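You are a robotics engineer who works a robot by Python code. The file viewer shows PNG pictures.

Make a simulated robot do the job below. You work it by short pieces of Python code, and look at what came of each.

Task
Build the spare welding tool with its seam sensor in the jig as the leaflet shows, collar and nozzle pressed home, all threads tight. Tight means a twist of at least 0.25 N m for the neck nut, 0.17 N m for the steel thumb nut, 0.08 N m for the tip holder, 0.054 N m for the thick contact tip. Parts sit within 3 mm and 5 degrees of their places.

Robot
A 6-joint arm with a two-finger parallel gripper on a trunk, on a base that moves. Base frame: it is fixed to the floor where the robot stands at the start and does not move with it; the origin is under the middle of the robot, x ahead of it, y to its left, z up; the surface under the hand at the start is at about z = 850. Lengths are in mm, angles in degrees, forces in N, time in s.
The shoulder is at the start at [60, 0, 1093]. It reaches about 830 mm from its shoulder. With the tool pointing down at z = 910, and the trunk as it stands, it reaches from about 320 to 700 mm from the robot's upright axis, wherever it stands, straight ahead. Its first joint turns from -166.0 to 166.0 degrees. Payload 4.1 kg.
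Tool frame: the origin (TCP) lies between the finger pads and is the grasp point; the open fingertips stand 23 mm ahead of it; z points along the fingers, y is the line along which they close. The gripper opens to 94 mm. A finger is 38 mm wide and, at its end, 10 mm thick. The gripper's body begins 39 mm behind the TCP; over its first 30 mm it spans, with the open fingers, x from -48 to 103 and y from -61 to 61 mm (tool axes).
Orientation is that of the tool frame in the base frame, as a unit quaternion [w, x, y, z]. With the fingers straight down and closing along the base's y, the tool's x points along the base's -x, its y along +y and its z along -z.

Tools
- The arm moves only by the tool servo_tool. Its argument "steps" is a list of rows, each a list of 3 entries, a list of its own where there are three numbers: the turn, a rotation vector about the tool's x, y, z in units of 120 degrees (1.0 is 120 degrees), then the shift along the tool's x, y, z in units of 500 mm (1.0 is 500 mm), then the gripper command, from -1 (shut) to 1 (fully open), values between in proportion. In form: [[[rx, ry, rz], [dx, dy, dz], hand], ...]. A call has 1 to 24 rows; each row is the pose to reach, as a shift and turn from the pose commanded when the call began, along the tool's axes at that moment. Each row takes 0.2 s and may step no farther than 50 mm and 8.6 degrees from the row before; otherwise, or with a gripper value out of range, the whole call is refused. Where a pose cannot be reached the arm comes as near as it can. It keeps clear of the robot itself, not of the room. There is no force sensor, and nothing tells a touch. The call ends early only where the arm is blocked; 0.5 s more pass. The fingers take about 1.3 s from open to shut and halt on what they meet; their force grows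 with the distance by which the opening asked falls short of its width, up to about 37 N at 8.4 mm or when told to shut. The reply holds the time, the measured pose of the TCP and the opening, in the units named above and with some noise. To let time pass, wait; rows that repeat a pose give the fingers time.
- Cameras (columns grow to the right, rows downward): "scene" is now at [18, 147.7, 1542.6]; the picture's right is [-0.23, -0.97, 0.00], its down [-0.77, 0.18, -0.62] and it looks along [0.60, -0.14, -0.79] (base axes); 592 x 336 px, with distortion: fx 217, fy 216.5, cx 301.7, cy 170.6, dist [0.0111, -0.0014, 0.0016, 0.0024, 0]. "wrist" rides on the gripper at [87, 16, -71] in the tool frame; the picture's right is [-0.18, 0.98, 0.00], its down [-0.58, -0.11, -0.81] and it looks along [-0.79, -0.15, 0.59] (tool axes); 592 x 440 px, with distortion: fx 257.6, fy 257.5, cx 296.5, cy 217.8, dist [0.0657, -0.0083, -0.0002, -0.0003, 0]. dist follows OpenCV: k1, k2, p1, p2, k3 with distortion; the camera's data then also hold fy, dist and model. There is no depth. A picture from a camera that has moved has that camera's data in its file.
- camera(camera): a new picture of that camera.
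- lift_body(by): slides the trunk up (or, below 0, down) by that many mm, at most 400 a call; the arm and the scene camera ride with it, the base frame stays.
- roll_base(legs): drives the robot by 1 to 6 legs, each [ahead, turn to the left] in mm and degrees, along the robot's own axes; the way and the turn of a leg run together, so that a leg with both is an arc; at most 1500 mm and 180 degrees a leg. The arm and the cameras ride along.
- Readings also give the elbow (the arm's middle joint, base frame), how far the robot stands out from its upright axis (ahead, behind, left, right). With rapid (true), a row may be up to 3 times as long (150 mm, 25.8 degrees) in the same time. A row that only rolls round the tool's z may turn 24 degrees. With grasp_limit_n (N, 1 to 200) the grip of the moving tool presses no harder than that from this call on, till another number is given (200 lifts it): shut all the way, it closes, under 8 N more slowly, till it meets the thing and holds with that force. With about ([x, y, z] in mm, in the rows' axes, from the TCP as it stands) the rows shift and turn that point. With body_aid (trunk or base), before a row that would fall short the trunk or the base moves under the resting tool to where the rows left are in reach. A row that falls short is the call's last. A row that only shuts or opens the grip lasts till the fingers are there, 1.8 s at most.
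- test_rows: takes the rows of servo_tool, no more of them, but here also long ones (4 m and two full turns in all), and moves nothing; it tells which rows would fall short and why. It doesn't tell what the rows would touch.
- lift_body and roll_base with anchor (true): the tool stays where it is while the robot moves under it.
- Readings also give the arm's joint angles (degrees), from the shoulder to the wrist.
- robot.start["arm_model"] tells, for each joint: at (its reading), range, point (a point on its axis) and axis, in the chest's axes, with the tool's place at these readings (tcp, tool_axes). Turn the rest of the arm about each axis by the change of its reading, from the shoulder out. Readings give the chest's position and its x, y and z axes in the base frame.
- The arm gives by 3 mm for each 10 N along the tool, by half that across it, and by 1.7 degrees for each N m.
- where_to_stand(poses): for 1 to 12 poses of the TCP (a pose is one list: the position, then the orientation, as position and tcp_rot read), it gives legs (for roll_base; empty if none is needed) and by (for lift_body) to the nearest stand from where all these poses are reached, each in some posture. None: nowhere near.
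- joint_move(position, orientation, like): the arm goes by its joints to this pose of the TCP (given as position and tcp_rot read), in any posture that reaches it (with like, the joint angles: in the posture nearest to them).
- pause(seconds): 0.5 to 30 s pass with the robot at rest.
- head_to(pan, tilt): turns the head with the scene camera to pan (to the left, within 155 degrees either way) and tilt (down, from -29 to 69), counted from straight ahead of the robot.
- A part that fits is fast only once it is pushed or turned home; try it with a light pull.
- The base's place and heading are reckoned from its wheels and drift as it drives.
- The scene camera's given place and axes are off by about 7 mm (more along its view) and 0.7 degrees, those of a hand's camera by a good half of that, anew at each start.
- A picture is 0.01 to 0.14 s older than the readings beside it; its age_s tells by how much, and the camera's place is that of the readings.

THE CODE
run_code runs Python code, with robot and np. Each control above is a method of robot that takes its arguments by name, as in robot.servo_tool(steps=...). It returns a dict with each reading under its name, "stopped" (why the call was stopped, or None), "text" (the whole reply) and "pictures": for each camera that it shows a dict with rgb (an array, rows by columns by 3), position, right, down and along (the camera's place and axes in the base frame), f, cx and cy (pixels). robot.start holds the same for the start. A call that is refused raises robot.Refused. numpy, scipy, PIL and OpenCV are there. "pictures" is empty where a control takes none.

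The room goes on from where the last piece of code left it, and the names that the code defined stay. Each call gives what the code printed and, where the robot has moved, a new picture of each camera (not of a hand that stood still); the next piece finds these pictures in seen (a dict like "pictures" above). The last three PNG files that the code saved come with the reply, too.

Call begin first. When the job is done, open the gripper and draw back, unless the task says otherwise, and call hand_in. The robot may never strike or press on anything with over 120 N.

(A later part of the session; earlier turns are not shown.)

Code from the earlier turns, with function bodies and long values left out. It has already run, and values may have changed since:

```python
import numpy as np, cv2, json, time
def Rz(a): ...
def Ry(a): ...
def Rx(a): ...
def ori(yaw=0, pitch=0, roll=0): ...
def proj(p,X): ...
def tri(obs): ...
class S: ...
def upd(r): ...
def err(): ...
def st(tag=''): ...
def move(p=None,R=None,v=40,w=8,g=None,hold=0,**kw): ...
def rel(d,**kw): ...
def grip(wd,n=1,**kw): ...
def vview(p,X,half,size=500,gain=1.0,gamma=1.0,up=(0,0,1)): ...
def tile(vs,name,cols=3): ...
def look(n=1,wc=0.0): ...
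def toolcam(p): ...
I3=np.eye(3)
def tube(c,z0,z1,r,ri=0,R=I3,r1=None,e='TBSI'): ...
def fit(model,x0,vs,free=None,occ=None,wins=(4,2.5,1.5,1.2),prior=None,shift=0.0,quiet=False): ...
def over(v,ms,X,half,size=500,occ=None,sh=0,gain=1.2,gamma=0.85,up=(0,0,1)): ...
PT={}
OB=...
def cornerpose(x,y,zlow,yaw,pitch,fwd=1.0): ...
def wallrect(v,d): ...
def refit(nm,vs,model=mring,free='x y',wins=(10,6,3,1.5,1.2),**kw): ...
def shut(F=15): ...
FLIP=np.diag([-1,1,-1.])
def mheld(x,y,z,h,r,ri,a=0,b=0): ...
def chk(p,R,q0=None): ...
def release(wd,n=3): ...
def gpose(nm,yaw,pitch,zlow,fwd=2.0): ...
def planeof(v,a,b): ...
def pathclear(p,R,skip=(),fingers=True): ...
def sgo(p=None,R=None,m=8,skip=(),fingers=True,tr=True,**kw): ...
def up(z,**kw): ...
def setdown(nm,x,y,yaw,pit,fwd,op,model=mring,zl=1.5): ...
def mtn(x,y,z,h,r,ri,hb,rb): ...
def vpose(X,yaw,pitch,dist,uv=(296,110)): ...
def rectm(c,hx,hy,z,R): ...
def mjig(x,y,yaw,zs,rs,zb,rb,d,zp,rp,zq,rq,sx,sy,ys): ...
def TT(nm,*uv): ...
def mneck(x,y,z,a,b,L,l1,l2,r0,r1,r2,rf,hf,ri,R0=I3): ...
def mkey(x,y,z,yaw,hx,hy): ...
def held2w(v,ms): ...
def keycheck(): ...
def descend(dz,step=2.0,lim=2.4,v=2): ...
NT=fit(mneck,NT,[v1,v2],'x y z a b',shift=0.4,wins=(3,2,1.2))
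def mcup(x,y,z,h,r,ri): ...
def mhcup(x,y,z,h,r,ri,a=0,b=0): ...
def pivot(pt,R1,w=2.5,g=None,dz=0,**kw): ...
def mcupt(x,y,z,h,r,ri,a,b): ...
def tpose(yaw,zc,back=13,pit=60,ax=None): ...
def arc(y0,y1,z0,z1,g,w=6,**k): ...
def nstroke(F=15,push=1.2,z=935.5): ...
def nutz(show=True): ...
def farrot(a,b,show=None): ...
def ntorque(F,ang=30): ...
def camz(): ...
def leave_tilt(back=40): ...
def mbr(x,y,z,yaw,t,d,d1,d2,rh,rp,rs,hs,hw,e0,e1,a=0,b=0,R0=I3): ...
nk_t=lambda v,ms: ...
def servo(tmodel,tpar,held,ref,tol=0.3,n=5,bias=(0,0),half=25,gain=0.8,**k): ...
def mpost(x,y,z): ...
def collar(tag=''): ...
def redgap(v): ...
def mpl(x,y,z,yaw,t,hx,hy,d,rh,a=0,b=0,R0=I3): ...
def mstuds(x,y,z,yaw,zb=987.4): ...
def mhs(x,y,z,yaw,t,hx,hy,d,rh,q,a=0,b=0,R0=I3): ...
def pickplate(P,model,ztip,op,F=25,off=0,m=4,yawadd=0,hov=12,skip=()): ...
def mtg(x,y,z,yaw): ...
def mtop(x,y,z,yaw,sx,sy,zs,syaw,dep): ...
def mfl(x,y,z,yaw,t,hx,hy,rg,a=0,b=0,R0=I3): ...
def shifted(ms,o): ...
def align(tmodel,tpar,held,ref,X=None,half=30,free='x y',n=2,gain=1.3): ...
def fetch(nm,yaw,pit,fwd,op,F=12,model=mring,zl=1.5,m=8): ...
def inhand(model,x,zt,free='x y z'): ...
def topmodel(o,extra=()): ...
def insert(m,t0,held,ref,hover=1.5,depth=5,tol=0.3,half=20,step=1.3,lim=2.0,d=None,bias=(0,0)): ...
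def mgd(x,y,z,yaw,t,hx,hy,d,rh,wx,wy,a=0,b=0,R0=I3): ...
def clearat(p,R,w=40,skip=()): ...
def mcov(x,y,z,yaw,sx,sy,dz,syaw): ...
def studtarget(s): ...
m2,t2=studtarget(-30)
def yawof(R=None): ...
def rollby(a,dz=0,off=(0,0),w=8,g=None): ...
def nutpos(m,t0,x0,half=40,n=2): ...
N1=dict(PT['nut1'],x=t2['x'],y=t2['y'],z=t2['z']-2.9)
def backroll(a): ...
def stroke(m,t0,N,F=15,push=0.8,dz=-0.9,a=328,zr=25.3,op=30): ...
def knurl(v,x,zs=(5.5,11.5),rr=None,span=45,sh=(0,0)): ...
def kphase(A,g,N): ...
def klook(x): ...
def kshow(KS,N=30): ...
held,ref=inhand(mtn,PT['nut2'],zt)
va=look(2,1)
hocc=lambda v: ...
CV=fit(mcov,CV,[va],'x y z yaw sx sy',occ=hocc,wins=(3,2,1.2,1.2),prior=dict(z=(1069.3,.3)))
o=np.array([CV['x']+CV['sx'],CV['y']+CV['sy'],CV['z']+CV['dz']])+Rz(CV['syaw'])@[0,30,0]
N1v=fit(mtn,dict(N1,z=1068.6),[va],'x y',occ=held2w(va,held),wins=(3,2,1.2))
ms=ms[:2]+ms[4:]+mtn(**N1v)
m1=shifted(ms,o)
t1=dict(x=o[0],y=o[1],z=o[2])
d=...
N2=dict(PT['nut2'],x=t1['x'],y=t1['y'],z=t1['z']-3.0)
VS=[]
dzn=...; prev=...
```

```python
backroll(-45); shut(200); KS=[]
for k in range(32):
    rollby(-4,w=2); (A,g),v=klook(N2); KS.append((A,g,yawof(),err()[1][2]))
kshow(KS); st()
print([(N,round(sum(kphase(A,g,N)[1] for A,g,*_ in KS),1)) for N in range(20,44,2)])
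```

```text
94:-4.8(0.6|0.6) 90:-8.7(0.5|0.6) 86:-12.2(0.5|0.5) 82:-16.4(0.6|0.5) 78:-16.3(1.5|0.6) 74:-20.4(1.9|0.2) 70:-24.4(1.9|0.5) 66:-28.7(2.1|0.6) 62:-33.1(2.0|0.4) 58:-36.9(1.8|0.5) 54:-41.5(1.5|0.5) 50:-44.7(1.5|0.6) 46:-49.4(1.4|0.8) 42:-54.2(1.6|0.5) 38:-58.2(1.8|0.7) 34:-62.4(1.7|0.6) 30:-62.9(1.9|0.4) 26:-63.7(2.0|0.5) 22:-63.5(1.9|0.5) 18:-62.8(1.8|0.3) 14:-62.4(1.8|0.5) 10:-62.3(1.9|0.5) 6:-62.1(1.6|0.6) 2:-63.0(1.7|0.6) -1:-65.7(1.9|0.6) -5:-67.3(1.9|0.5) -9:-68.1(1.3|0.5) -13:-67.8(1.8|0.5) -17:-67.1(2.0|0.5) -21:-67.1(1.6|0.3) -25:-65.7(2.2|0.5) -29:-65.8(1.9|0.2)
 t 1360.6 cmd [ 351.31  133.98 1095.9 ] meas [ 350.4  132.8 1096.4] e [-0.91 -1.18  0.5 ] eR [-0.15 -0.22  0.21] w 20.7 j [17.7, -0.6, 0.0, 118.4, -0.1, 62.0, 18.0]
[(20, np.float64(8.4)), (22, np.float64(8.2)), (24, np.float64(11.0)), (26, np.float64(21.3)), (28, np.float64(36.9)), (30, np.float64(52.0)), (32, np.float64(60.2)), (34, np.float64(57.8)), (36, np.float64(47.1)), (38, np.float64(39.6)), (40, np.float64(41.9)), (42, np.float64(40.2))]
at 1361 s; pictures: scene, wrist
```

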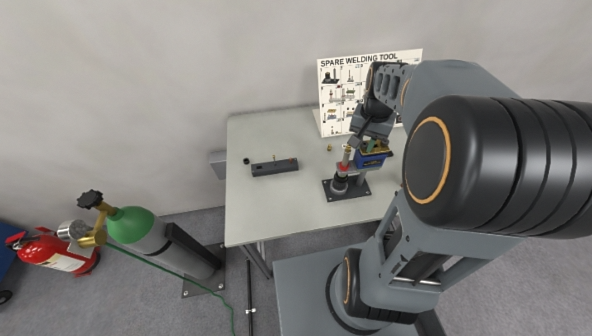

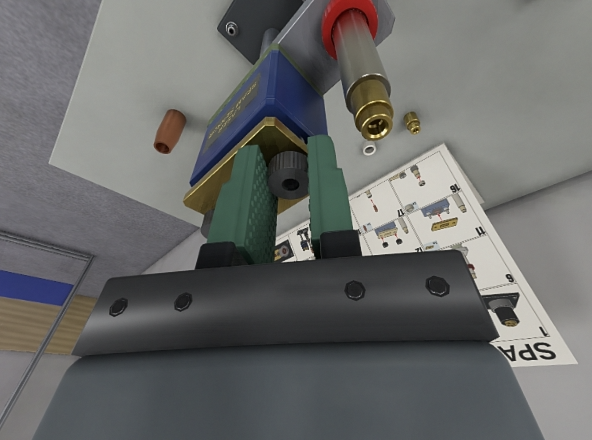

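```python
rollby(-64,w=3); upd(robot.pause(seconds=0.5)); a=look(); a2=look(); release(32,3); b=look(); farrot(a,b); farrot(a2,b)
rel([0,0,24],v=10); move([t2['x']-0.2,t2['y']-0.3,S.p[2]]); backroll(120); print(yawof()); descend(S.p[2]-1095.7,4,2.6,v=4)
shut(200); KS=[]
for k in range(10):
    rollby(-4,w=2); (A,g),v=klook(N1); KS.append((A,g,yawof(),err()[1][2]))
kshow(KS,32)
rollby(-40,w=3); upd(robot.pause(seconds=0.5)); a=look(); a2=look(); release(32,3); b=look(); farrot(a,b); farrot(a2,b)
rel([0,0,50],v=10); st()
```

```text
spring-back rot [0.01 0.   0.01] shift [-0.06  0.06 -0.05] n 145 mad 0.048 => torque z -0.004
spring-back rot [0.01 0.   0.01] shift [-0.06  0.03 -0.06] n 142 mad 0.068 => torque z -0.005
26.24417363227164
1115.9:(-0.7 -0.2 0.4) 1111.9:(0.0 -0.2 0.8) 1107.9:(-0.6 0.1 -1.2) 1103.9:(-0.2 0.5 0.7) 1099.9:(0.9 1.3 1.1) 1095.9:(0.3 -0.1 0.4) 1095.7:(0.2 -0.1 0.6)
22:-0.1(1.6|0.6) 18:0.8(1.7|0.3) 14:1.3(1.6|0.6) 10:1.2(1.7|0.7) 6:0.9(1.6|0.2) 2:1.3(1.5|0.4) -1:1.6(1.8|0.8) -5:2.7(1.8|0.7) -9:2.9(1.5|0.5) -13:3.4(1.8|0.5)
spring-back rot [-0.03 -0.02 -0.  ] shift [ 0.06  0.3  -0.16] n 200 mad 0.053 => torque z 0.002
spring-back rot [-0.01 -0.01  0.01] shift [ 0.02  0.19 -0.09] n 196 mad 0.008 => torque z -0.006
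 t 1389.2 cmd [ 357.29   73.53 1145.7 ] meas [ 357.2   72.7 1146.1] e [-0.09 -0.83  0.4 ] eR [-0.22 -0.05  0.27] w 31.4 j [26.5, 0.5, 0.0, 108.3, -0.4, 70.9, 33.4]
at 1389 s; pictures: scene, wrist
```

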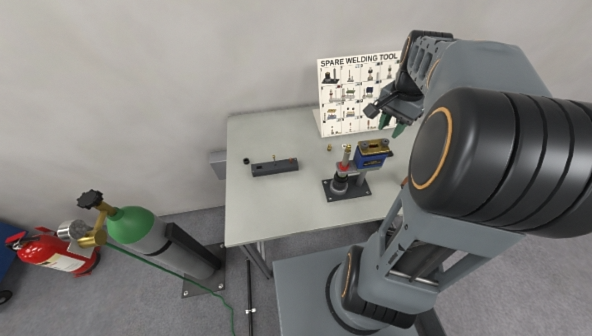

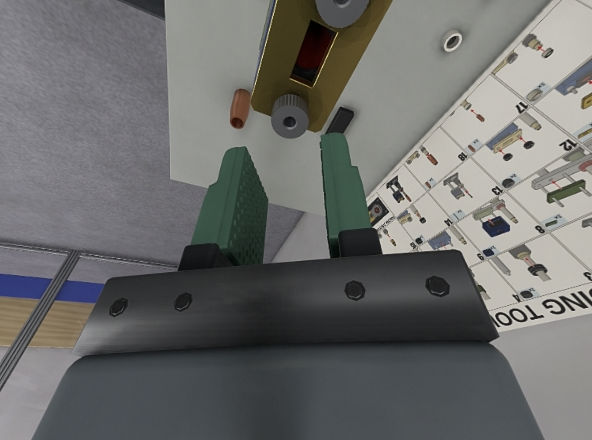

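```python
OB['n2']=np.array([[t1['x'],t1['y'],1076,12.]])
X=np.array([354,104,1072.])
for yaw,pit in ((45,45),(55,45),(-45,45),(-35,45),(5,40),(30,45)):
    p,R=vpose(X,yaw,pit,190,uv=(296,90)); print(yaw,pit,p,clearat(p,R))
```

```text
45 45 [ 305.89   55.66 1143.04] (0.0, (109, 'n1', 'body'), array([  55.,   -6.,  125.,   48.,   72., -114.]))
55 45 [ 315.01   48.04 1143.04] (0.0, (107, 'n1', 'body'), array([  54.,   -0.,  119.,   45.,   78., -119.]))
-45 45 [ 305.66  152.11 1143.04] (0.0, (80, 'neck', 'body'), array([ -4., -27., 143., -51.,  48.,  86.]))
-35 45 [ 298.04  142.99 1143.04] (0.0, (87, 'neck', 'body'), array([  3., -33., 146., -46.,  38.,  68.]))
5 40 [ 292.5    98.46 1148.72] (0.0, (121, 'neck', 'body'), array([ 40., -29., 141.,  38.,  42., -62.]))
30 45 [ 295.01   69.76 1143.04] (0.0, (114, 'n1', 'body'), array([  54.,  -16.,  134.,   51.,   62., -104.]))
at 1389 s; pictures: none, as the robot has not moved
```

```python
up(1160); p,R=vpose(X,35,50,150,uv=(296,80)); print(p,clearat(p,R)); sgo([330,80,1160],ori(35,20)); sgo(p,R); v=look(3,1)
tile([vview(v,X,50,900,1.4,.75)],'a.png')
```

```text
[ 328.36   80.81 1132.01] (0.0, (77, 'cov', 'body'), array([  50.,   -9.,  132.,   59.,   62., -111.]))
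at 1394 s; pictures: scene, wrist, a.png
```

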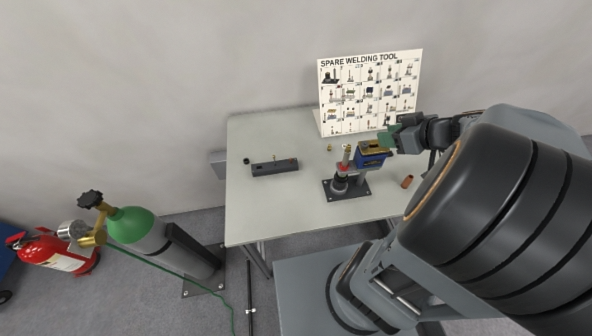

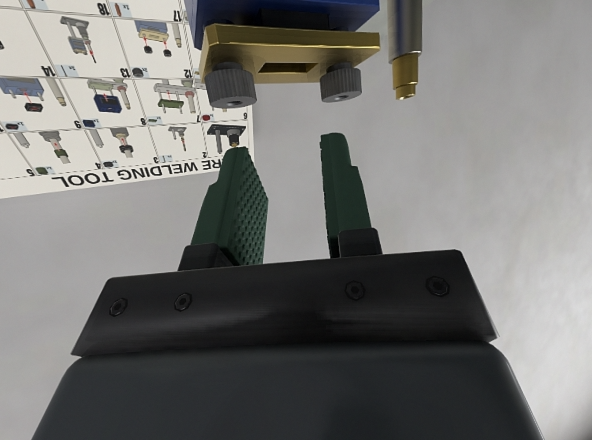

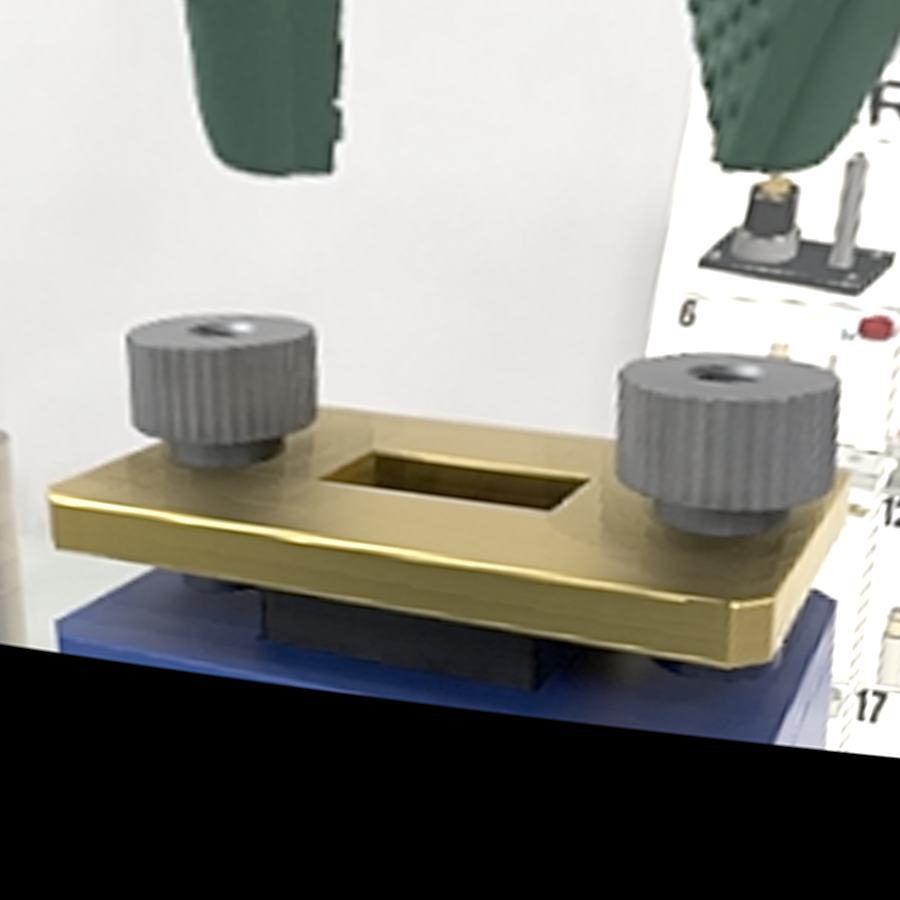

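```python
for N in (N1,N2):
    fit(mtn,dict(N,z=1069,rb=6.8),[v],'x y z',wins=(4,2,1.2,1.2),prior=dict(x=(N['x'],.3),y=(N['y'],.3)))
sgo([330,80,1170],ori(35,20)); sgo([380,200,1170],ori(0,0))
LX=np.array([457,400,910.]); VV=[]; LV=[]
for yaw,pit in ((0,15),(-50,25),(40,25)):
    p,R=vpose(LX,yaw,pit,150,uv=(296,90)); print(yaw,pit,p,clearat(p,R))
```

```text
{'x': 357.34, 'y': 73.82, 'z': 1069.48} n [134] mad 0.19
{'x': 351.6, 'y': 133.3, 'z': 1069.61} n [139] mad 0.2
0 15 [459.92 396.44 975.83] (0.0, (77, 'liner', 'body'), array([-19.,  27., 105., -11.,  34.,  34.]))
-50 25 [448.78 404.27 975.33] (0.0, (79, 'liner', 'body'), array([-27.,  31., 101., -33.,  50., 106.]))
40 25 [452.73 391.78 975.33] (0.0, (79, 'liner', 'body'), array([-14.,  23., 114.,  24.,  21., -41.]))
at 1397 s; pictures: scene, wrist
```

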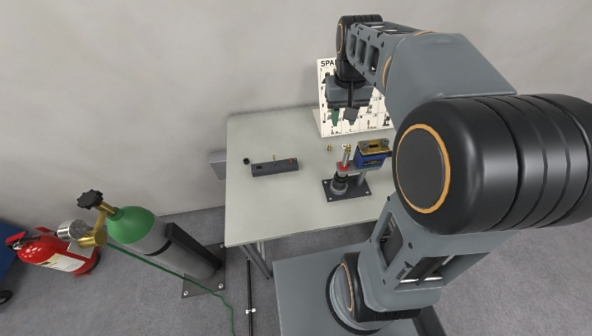

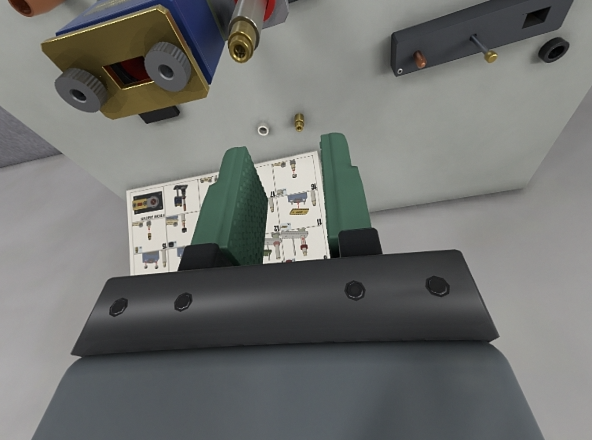

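```python
sgo([450,380,1150],ori(0,0)); LV=[]
for yaw,pit in ((0,20),(-50,25),(40,25)):
    p,R=vpose(LX,yaw,pit,150,uv=(296,90)); sgo(p,R); LV.append(look(3,1))
VV=[vview(v,LX,45,600,1.3,.8) for v in LV]; tile(VV,'a.png',3)
tile([vview(v,[462,340,895],25,600,1.3,.8) for v in LV],'b.png',3)
```

```text
at 1405 s; pictures: scene, wrist, a.png, b.png
```

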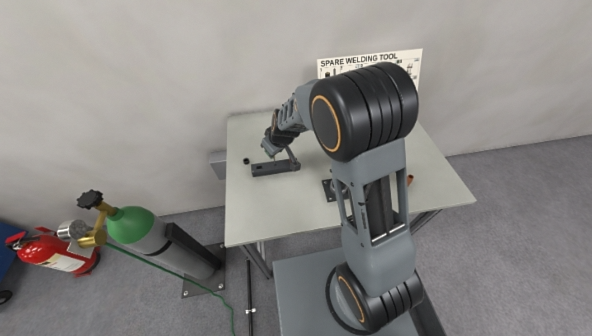

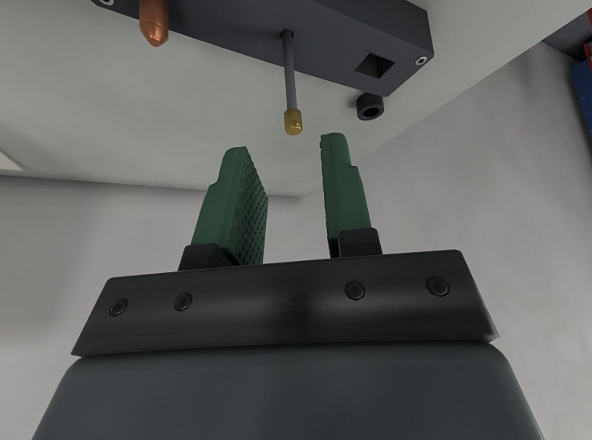

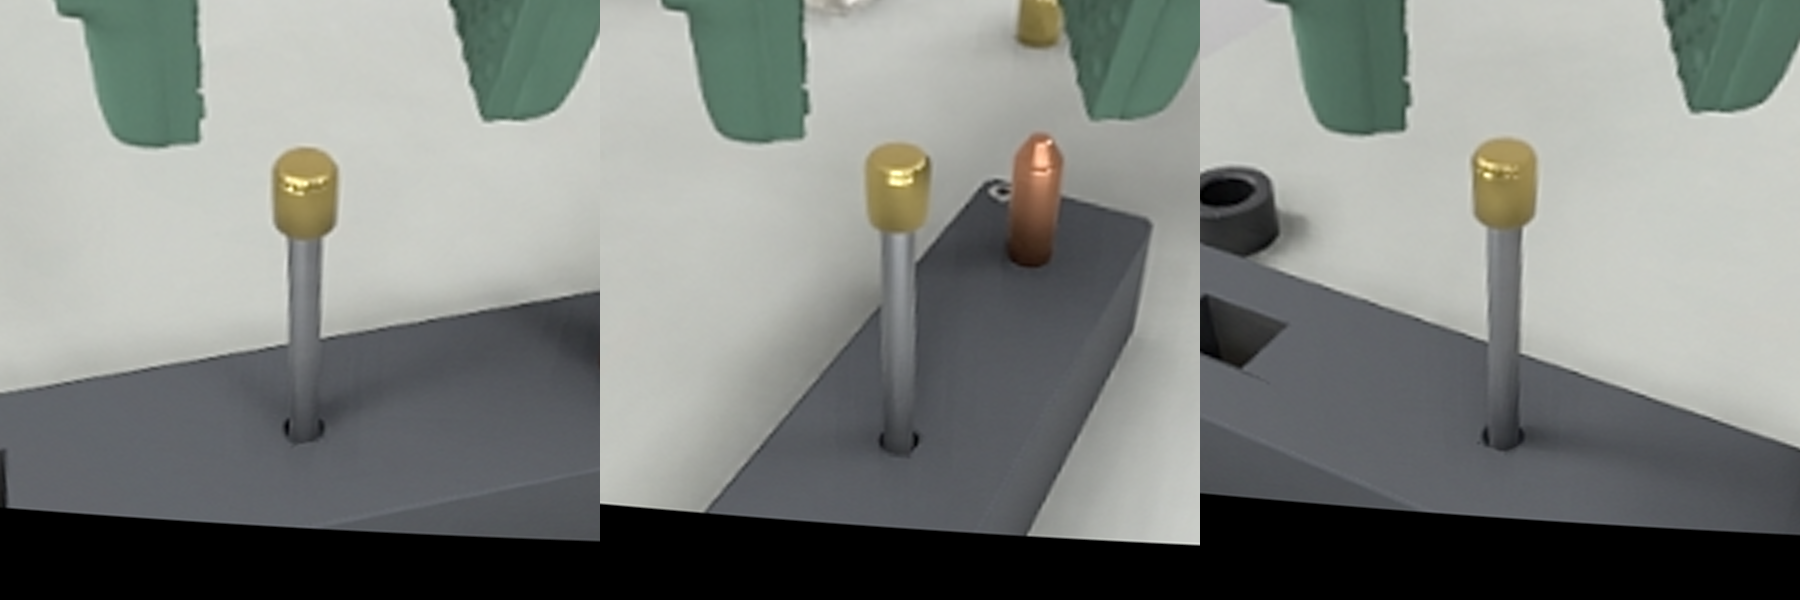

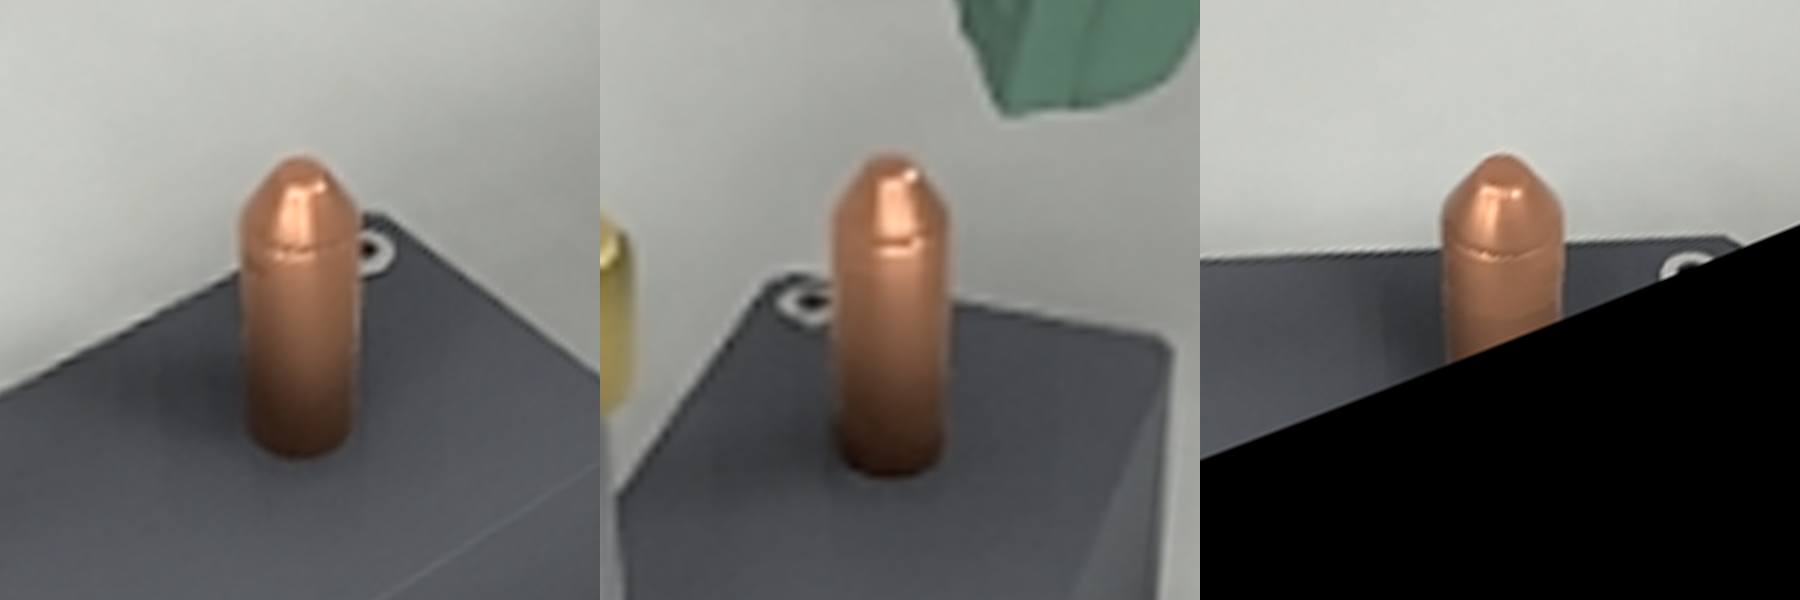

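```python
def mlin(x,y,z,a,b,hh,r,rr,L,R0=I3):
    R=Rx(a)@Ry(b)@R0; c=np.array([x,y,z])
    return [tube(c,-hh,-0.4,r,0,R,e='TBS'),tube(c,-L,-hh,rr,0,R,e='S')]
LN=dict(x=456.7,y=400,z=934.6,a=0,b=0,hh=9,r=4,rr=2.25,L=52)
LN=fit(mlin,LN,LV,'x y z',wins=(6,4,2.5),shift=0.5); LN=fit(mlin,LN,LV,'x y z a b hh r rr',wins=(3,2,1.2,1.2),shift=0.5); sh=S.sh.copy()
tile([over(v,mlin(**LN),LX,35,530,sh=sh[i]) for i,v in enumerate(LV)],'a.png',3)
def mtip(x,y,z,h,hc,r,rt,a=0,b=0,R0=I3):   # origin: shoulder
    R=Rx(a)@Ry(b)@R0; c=np.array([x,y,z])
    return [tube(c,0,h-hc,r,0,R,e='TBS'),tube(c,h-hc,h,r,0,R,r1=rt,e='TS')]
TI=dict(x=462,y=340,z=880.5,h=28,hc=7,r=5,rt=2.2)
TI=fit(mtip,TI,LV,'x y',wins=(6,4,2.5),shift=0.5); TI=fit(mtip,TI,LV,'x y z h hc r rt',wins=(3,2,1.2,1.2),shift=0.5); sh=S.sh.copy()
tile([over(v,mtip(**TI),[462,340,895],22,530,sh=sh[i]) for i,v in enumerate(LV)],'b.png',3)
```

```text
{'x': 454.39, 'y': 399.82, 'z': 937.19} n [106, 108, 109] mad 0.37 sh [[-0.8, -0.0, -0.1], [0.7, 3.8, -0.1], [0.0, -2.2, 0.2]]
{'x': 455.1, 'y': 398.78, 'z': 936.27, 'a': -0.25, 'b': 0.65, 'hh': 9.38, 'r': 4.28, 'rr': 2.41} n [103, 36, 105] mad 0.15 sh [[0.0, 0.8, -0.1], [-0.7, -0.1, -0.2], [0.6, -0.4, 0.3]]
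{'x': 462.86, 'y': 339.71} n [136, 138, 98] mad 0.27 sh [[-0.2, -0.2, -0.4], [0.1, 0.2, -0.6], [0.0, 0.0, 0.2]]
{'x': 463.05, 'y': 339.71, 'z': 880.3, 'h': 27.39, 'hc': 4.93, 'r': 5.03, 'rt': 2.03} n [139, 134, 103] mad 0.15 sh [[-0.2, -0.3, -0.1], [-0.1, 0.1, -0.3], [0.3, 0.1, 0.5]]
at 1405 s; pictures: a.png, b.png
```

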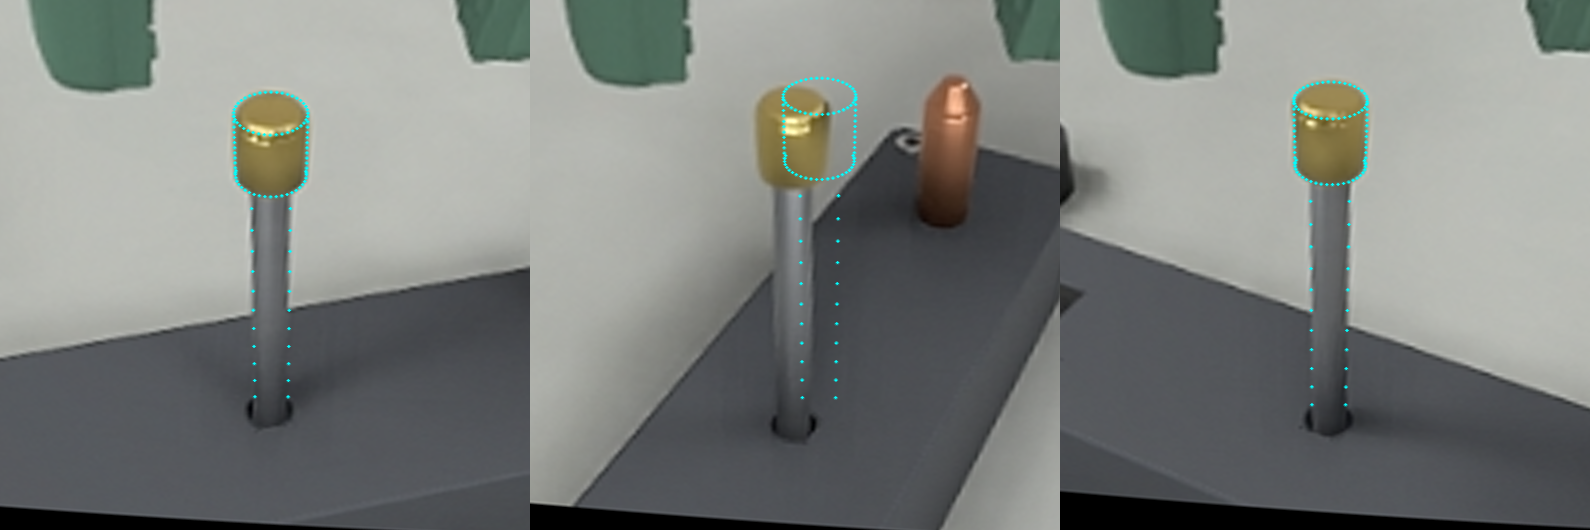

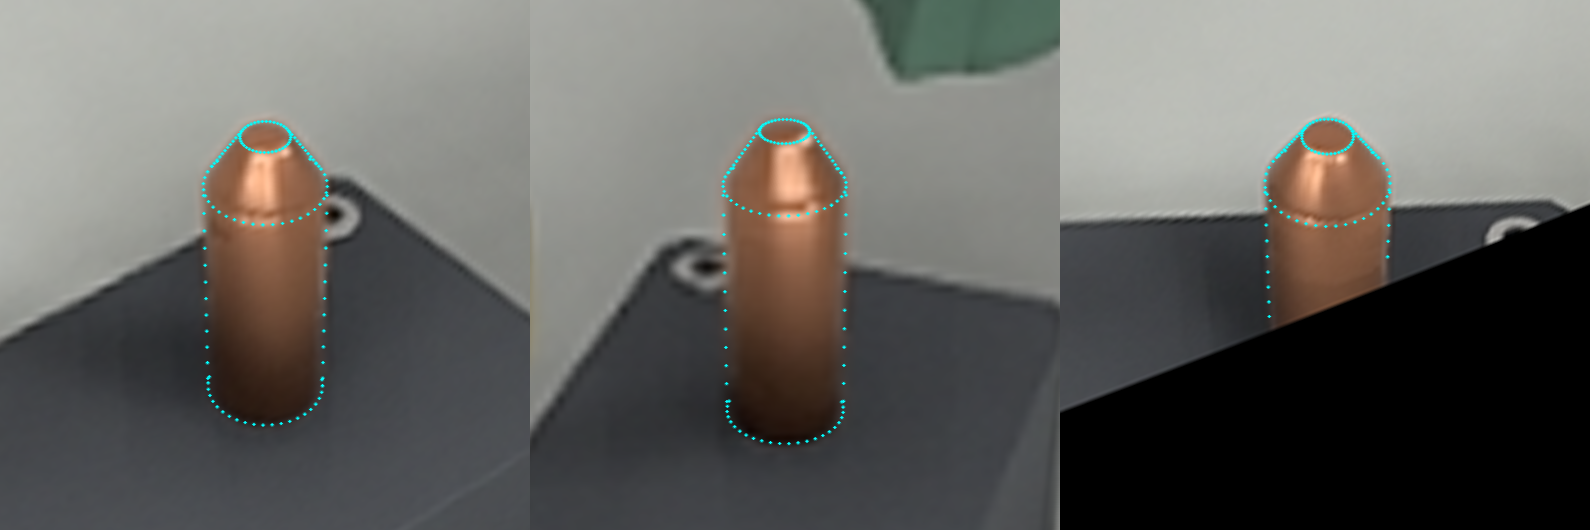

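```python
W=[vview(v,LX,35,530) for v in LV]
Xh,res=tri([(W[0],(270,110)),(W[1],(792-530,103)),(W[2],(1330-1060,98))]); print(Xh,res)
Xb,res=tri([(W[0],(271,414)),(W[1],(794-530,429)),(W[2],(1329-1060,423))]); print(Xb,res)
LN=dict(x=Xh[0],y=Xh[1],z=Xh[2],a=0,b=0,hh=9.4,r=4.3,rr=2.3,L=52)
LN=fit(mlin,LN,LV,'x y z a b hh r rr',wins=(2.5,2,1.2,1.2),shift=0.5); sh=S.sh.copy()
tile([over(v,mlin(**LN),LX,35,530,sh=sh[i]) for i,v in enumerate(LV)],'a.png',3); print(NT)
```

```text
[457.6  399.59 934.51] [2.9087507145776406, 3.2583959130732363, 4.088843348200112]
[457.41 399.5  878.74] [3.821275236073961, 3.122900360710253, 4.362656779448449]
{'x': 457.59, 'y': 399.56, 'z': 934.64, 'a': -0.08, 'b': 0.13, 'hh': 9.61, 'r': 4.35, 'rr': 2.49} n [103, 107, 106] mad 0.13 sh [[-0.2, -0.3, -0.1], [-0.0, 0.1, -0.3], [0.2, 0.1, 0.5]]
{'x': 346.82169137961966, 'y': 178.4873946444943, 'z': 1085.4449790910503, 'a': 0.000638188302045008, 'b': 0.007916131486824619, 'L': 147.0, 'l1': 5.315845976104579, 'l2': 20.196103555649806, 'r0': 5.479808750756604, 'r1': 6.78128104583174, 'r2': 8.829430752174042, 'rf': 12.940002596274352, 'hf': 4.0, 'ri': 2.860650675031766}
at 1405 s; pictures: a.png
```

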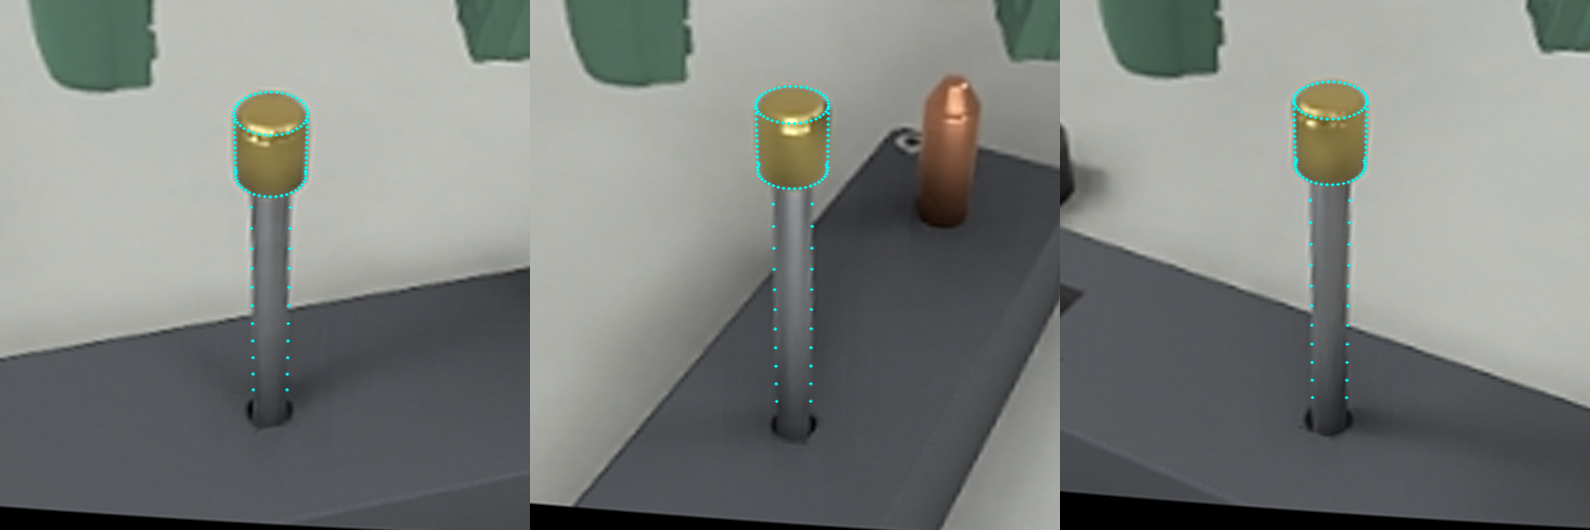

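```python
VS=[]; sgo([LN['x'],LN['y'],985],ori(5.4)); grip(24)
sgo([LN['x'],LN['y'],964],skip=('liner',),v=10)
for i in range(3):
    v=look(2,0); x=fit(mlin,LN,[v],'x y z',wins=(3,2,1.2),prior=dict(z=(LN['z'],.35))); d=np.array([x['x'],x['y']])-v['tp'][:2]; print(d)
    assert np.abs(d).max()<3
    if np.abs(d).max()<0.45: break
    rel([d[0]*.8,d[1]*.8,0])
VS.append(over(v,mlin(**x),[x['x'],x['y'],925],30,400))
assert descend(S.p[2]-949.0,4,2.6,v=4)
va=look(2,0); x=fit(mlin,LN,[va],'x y z',wins=(3,2,1.2),prior=dict(z=(LN['z'],.35))); zt=va['tp'][2]-x['z']; print('head top at tool z',zt,np.array([x['x'],x['y']])-va['tp'][:2])
VS.append(over(va,mlin(**x),[x['x'],x['y'],925],30,400))
print(shut(15)); rel([0,0,10],v=3); st(); rel([0,0,30],v=5); st(); vb=look(3); VS.append(vview(vb,[x['x'],x['y'],930],60,400,1.3,.8)); tile(VS,'a.png',3)
```

```text
{'x': 457.6, 'y': 400.15, 'z': 934.63} n [102] mad 0.21
[0.13 0.09]
960.0:(0.6 0.4 -0.2) 956.0:(-0.5 -0.6 -0.3) 952.0:(0.6 0.4 -0.9) 949.0:(1.0 0.9 0.7)
{'x': 458.58, 'y': 400.41, 'z': 934.66} n [102] mad 0.21
head top at tool z 15.32609919482013 [-0.  -0.4]
8.1
 t 1414.3 cmd [457.57 399.54 959.  ] meas [457.4 398.9 959.2] e [-0.17 -0.64  0.2 ] eR [-0.07  0.15 -0.01] w 8.1 j [-17.5, 34.7, 0.0, 94.9, -0.1, 50.7, 18.4]
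 t 1415.9 cmd [457.57 399.54 989.  ] meas [456.8 399.2 988.3] e [-0.77 -0.34 -0.7 ] eR [-0.07  0.15 -0.01] w 8.1 j [-17.5, 31.8, 0.0, 93.8, -0.1, 54.6, 18.4]
at 1416 s; pictures: scene, wrist, a.png
```

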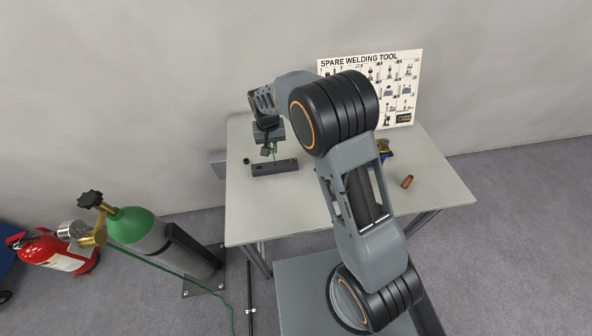

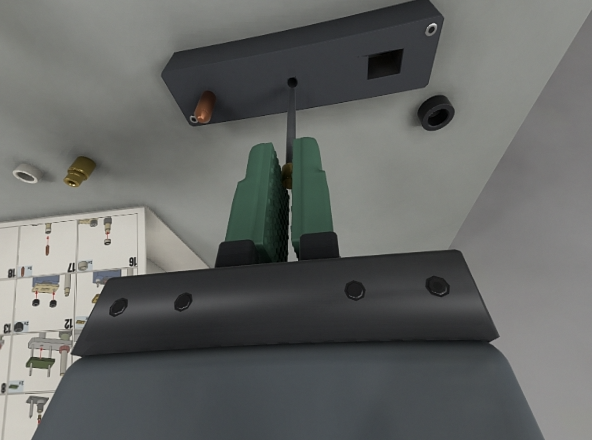

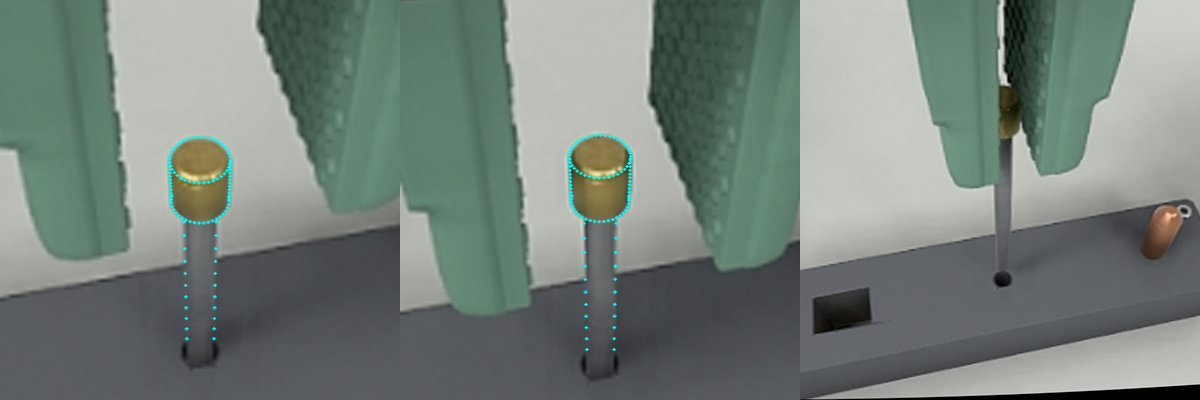

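```python
del OB['liner']; up(1080); v=look(4); tv=toolcam(v)
tile([vview(tv,[0,0,58],45,800,1.4,.8,up=(0,0,-1))],'a.png')
W=vview(tv,[0,0,58],45,800,1.4,.8,up=(0,0,-1)); print([(z,proj(W,np.array([0,0,z])).round()) for z in (15.3,25,80,85,90,95,100)])
```

```text
[(15.3, array([400., 123.])), (25, array([400., 199.])), (80, array([400., 499.])), (85, array([400., 518.])), (90, array([400., 537.])), (95, array([400., 555.])), (100, array([400., 572.]))]
at 1417 s; pictures: scene, wrist, a.png
```

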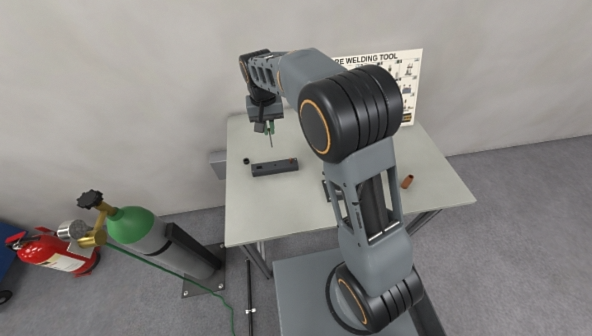

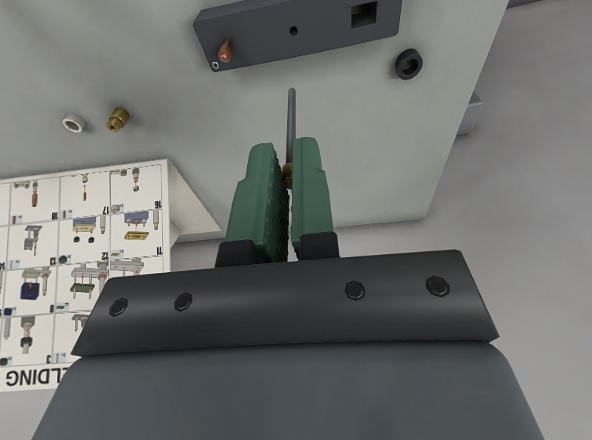

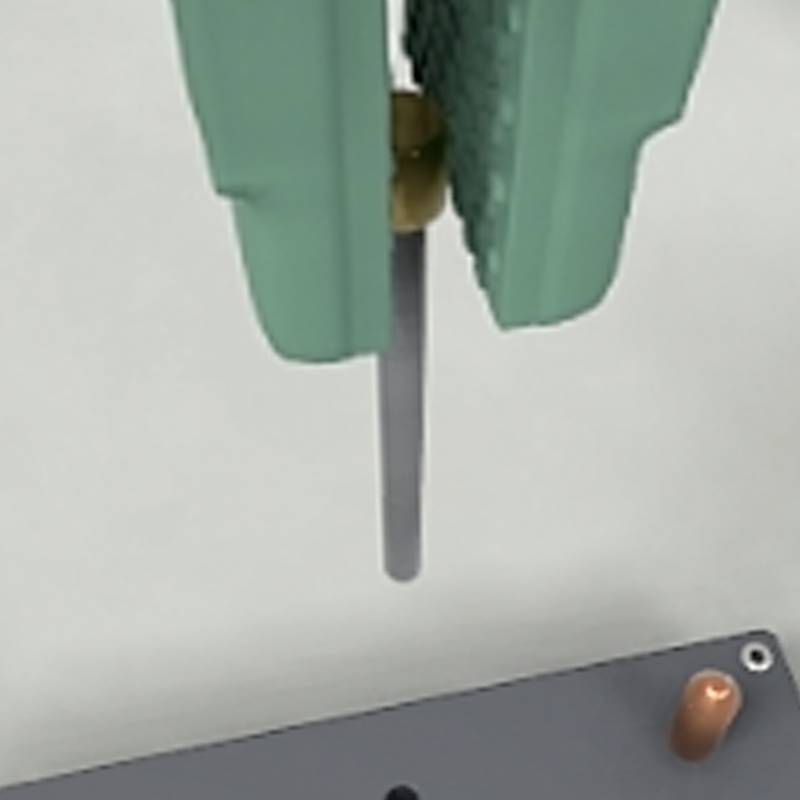

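```python
def mlh(x,y,z,a,b,hh,r,rr,L):
    R=Rx(a)@Ry(b)@FLIP; c=np.array([x,y,z])
    return [tube(c,-hh,-0.4,r,0,R,e='TBS'),tube(c,-L+0.5,-hh,rr,0,R,e='SB')]
HL=dict(x=0,y=0.2,z=15.3,a=0,b=0,hh=9.6,r=4.35,rr=2.45,L=84)
HL=fit(mlh,HL,[tv],'x y a L',wins=(3,2,1.2,1.2)); HL2=fit(mlh,dict(HL,L=84.1),[tv],'x y a b',wins=(3,2,1.2,1.2))
VS=[over(tv,mlh(**HL2),[0,0,58],45,530,up=(0,0,-1))]
for H in (HL,HL2): m=mlh(**H)[1]; print(m['c']+m['R']@[0,0,-H['L']])
held=mlh(**HL2); ref=held[1]['c']+held[1]['R']@[0,0,-84.1]
up(1235); sgo([NT['x'],NT['y'],1235]); sgo([NT['x'],NT['y'],NT['z']+ref[2]+14],v=10); va=look(3,1)
x=fit(mneck,NT,[va],'x y z',occ=held2w(va,held),wins=(3,2,1.2),prior=dict(z=(NT['z'],.35)))
VS.append(over(va,mneck(**x)+held2w(va,held),[NT['x'],NT['y'],NT['z']],22,530)); VS.append(vview(va,[NT['x'],NT['y'],NT['z']],22,530)); tile(VS,'a.png',3)
```

```text
{'x': -0.26, 'y': -0.02, 'a': 0.26, 'L': 83.77} n [60] mad 0.08
{'x': -0.27, 'y': -0.01, 'a': 0.29, 'b': -0.1} n [60] mad 0.08
[-0.26 -0.4  99.06]
[-0.41 -0.44 99.4 ]
{'x': 347.55, 'y': 177.95, 'z': 1085.46} n [235] mad 0.21
at 1421 s; pictures: scene, wrist, a.png
```

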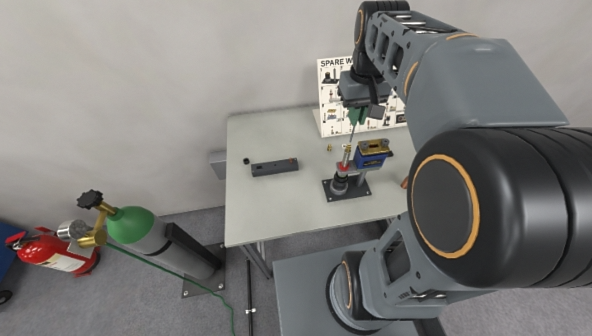

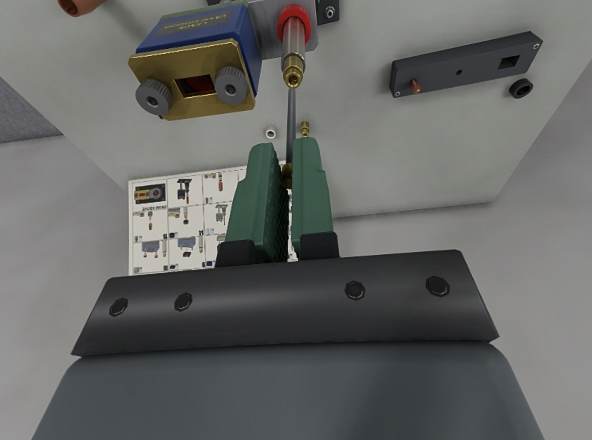

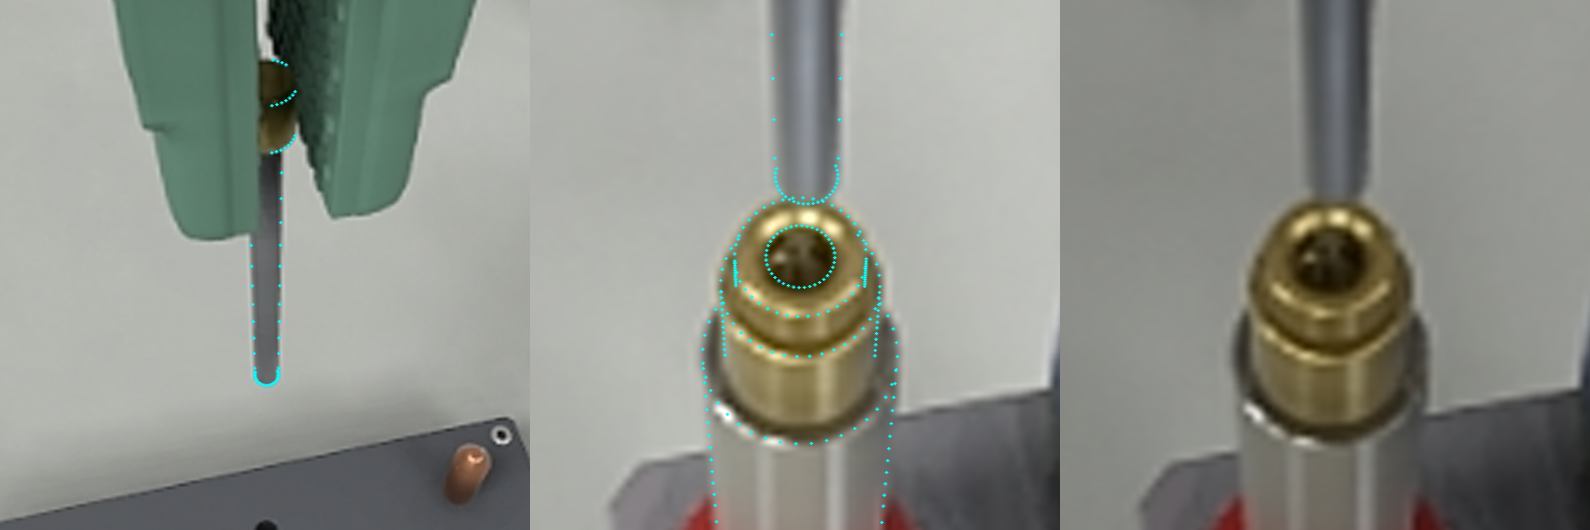

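```python
VS=[]
def mnk(x,y,z): return mneck(**dict(NT,x=x,y=y,z=z))[:3]
tn=dict(x=347.2,y=178.2,z=NT['z'])
ok,d=insert(mnk,tn,held,ref,hover=2.0,depth=6,tol=0.35,half=18,lim=2.4); print(ok,d); st()
tile([VS[0],VS[-2],VS[-1]],'a.png',3)
```

```text
to go [ -0.26   0.49 -13.37] at [ 347.97  177.26 1098.84] target dz 0.0
to go [-0.36 -0.13 -2.86] at [ 346.99  178.62 1088.27] target dz -0.0
to go [-0.39 -0.   -2.91] at [ 347.    178.62 1088.32] target dz -0.0
to go [ 0.81 -0.27 -2.92] at [ 346.81  179.65 1088.39] target dz 0.0
to go [-0.26 -0.12 -2.82] at [ 347.3   178.67 1088.26] target dz -0.0
1185.9:(0.7 0.9 -0.0) 1184.6:(0.6 1.1 0.7) 1183.3:(-0.2 -0.7 1.6) 1182.0:(0.6 -0.7 0.6) 1180.7:(0.6 1.0 -0.3) 1179.4:(-0.8 0.2 0.2) 1178.4:(-0.0 -0.0 0.6)
to go [0.39 0.29 5.21] at [ 346.97  178.48 1080.27] target dz 0.0
True [0.39 0.29 5.21]
 t 1427.3 cmd [ 346.82  178.24 1178.42] meas [ 346.8  178.2 1179. ] e [-0.02 -0.04  0.58] eR [-0.    0.09 -0.  ] w 8.1 j [10.4, -6.2, 0.0, 110.0, 0.0, 76.3, -9.5]
at 1427 s; pictures: scene, wrist, a.png
```

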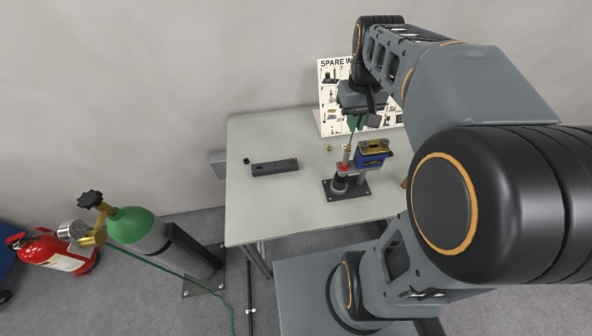

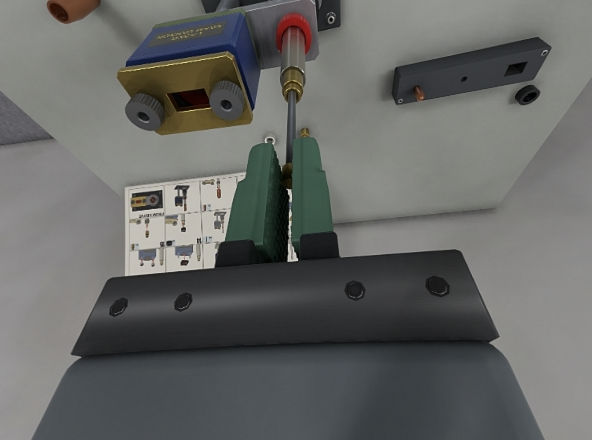

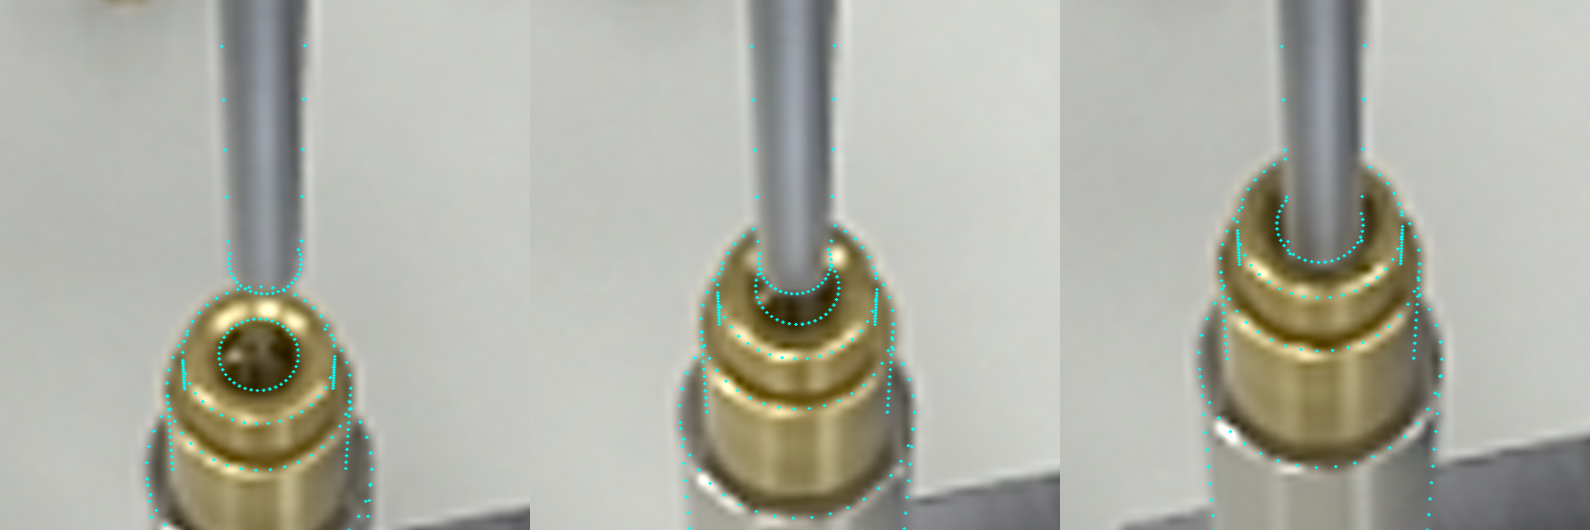

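```python
VS=[]
for zt_ in (1160,1140,1120,1111.0):
    ok=descend(S.p[2]-zt_,4 if zt_>1115 else 2,2.5,v=3); v=look(2,0); tv=toolcam(v)
    h=fit(lambda z:mlh(**dict(HL2,z=z))[:1],dict(z=15.3),[tv],'z',wins=(3,2,1.2)); VS.append(over(tv,mlh(**HL2)[:1],[0,0,35],30,400,up=(0,0,-1),gain=1.4))
    if not ok or abs(h['z']-15.3)>1.2: break
st(); tile(VS,'a.png',4)
```

```text
1174.4:(0.9 -0.1 -0.8) 1170.4:(-0.3 -1.0 0.7) 1166.4:(0.7 0.5 0.1) 1162.4:(-1.1 0.6 1.5) 1160.0:(0.8 1.5 0.9)
{'z': 15.34} n [14] mad 0.09
1156.0:(0.7 1.5 0.5) 1152.0:(0.1 1.4 0.2) 1148.0:(0.4 0.6 0.0) 1144.0:(0.2 0.4 0.4) 1140.0:(-0.0 -0.1 -1.1)
{'z': 15.34} n [14] mad 0.11
1136.0:(0.7 0.5 0.3) 1132.0:(-0.1 -0.9 0.3) 1128.0:(1.0 0.7 -0.8) 1124.0:(0.3 -0.8 -0.5) 1120.0:(0.3 -0.6 0.5)
{'z': 15.34} n [14] mad 0.1
1118.0:(1.4 0.8 -0.4) 1116.0:(0.8 -0.1 0.4) 1114.0:(1.1 0.7 0.8) 1112.0:(0.2 -0.0 -0.7) 1111.0:(-0.7 0.3 1.0)
{'z': 15.47} n [14] mad 0.17
 t 1440.3 cmd [ 346.82  178.24 1111.  ] meas [ 346.1  178.5 1112. ] e [-0.72  0.26  1.  ] eR [-0.    0.09 -0.  ] w 8.1 j [10.3, -3.2, 0.0, 118.7, 0.0, 64.6, -9.4]
at 1440 s; pictures: scene, wrist, a.png
```

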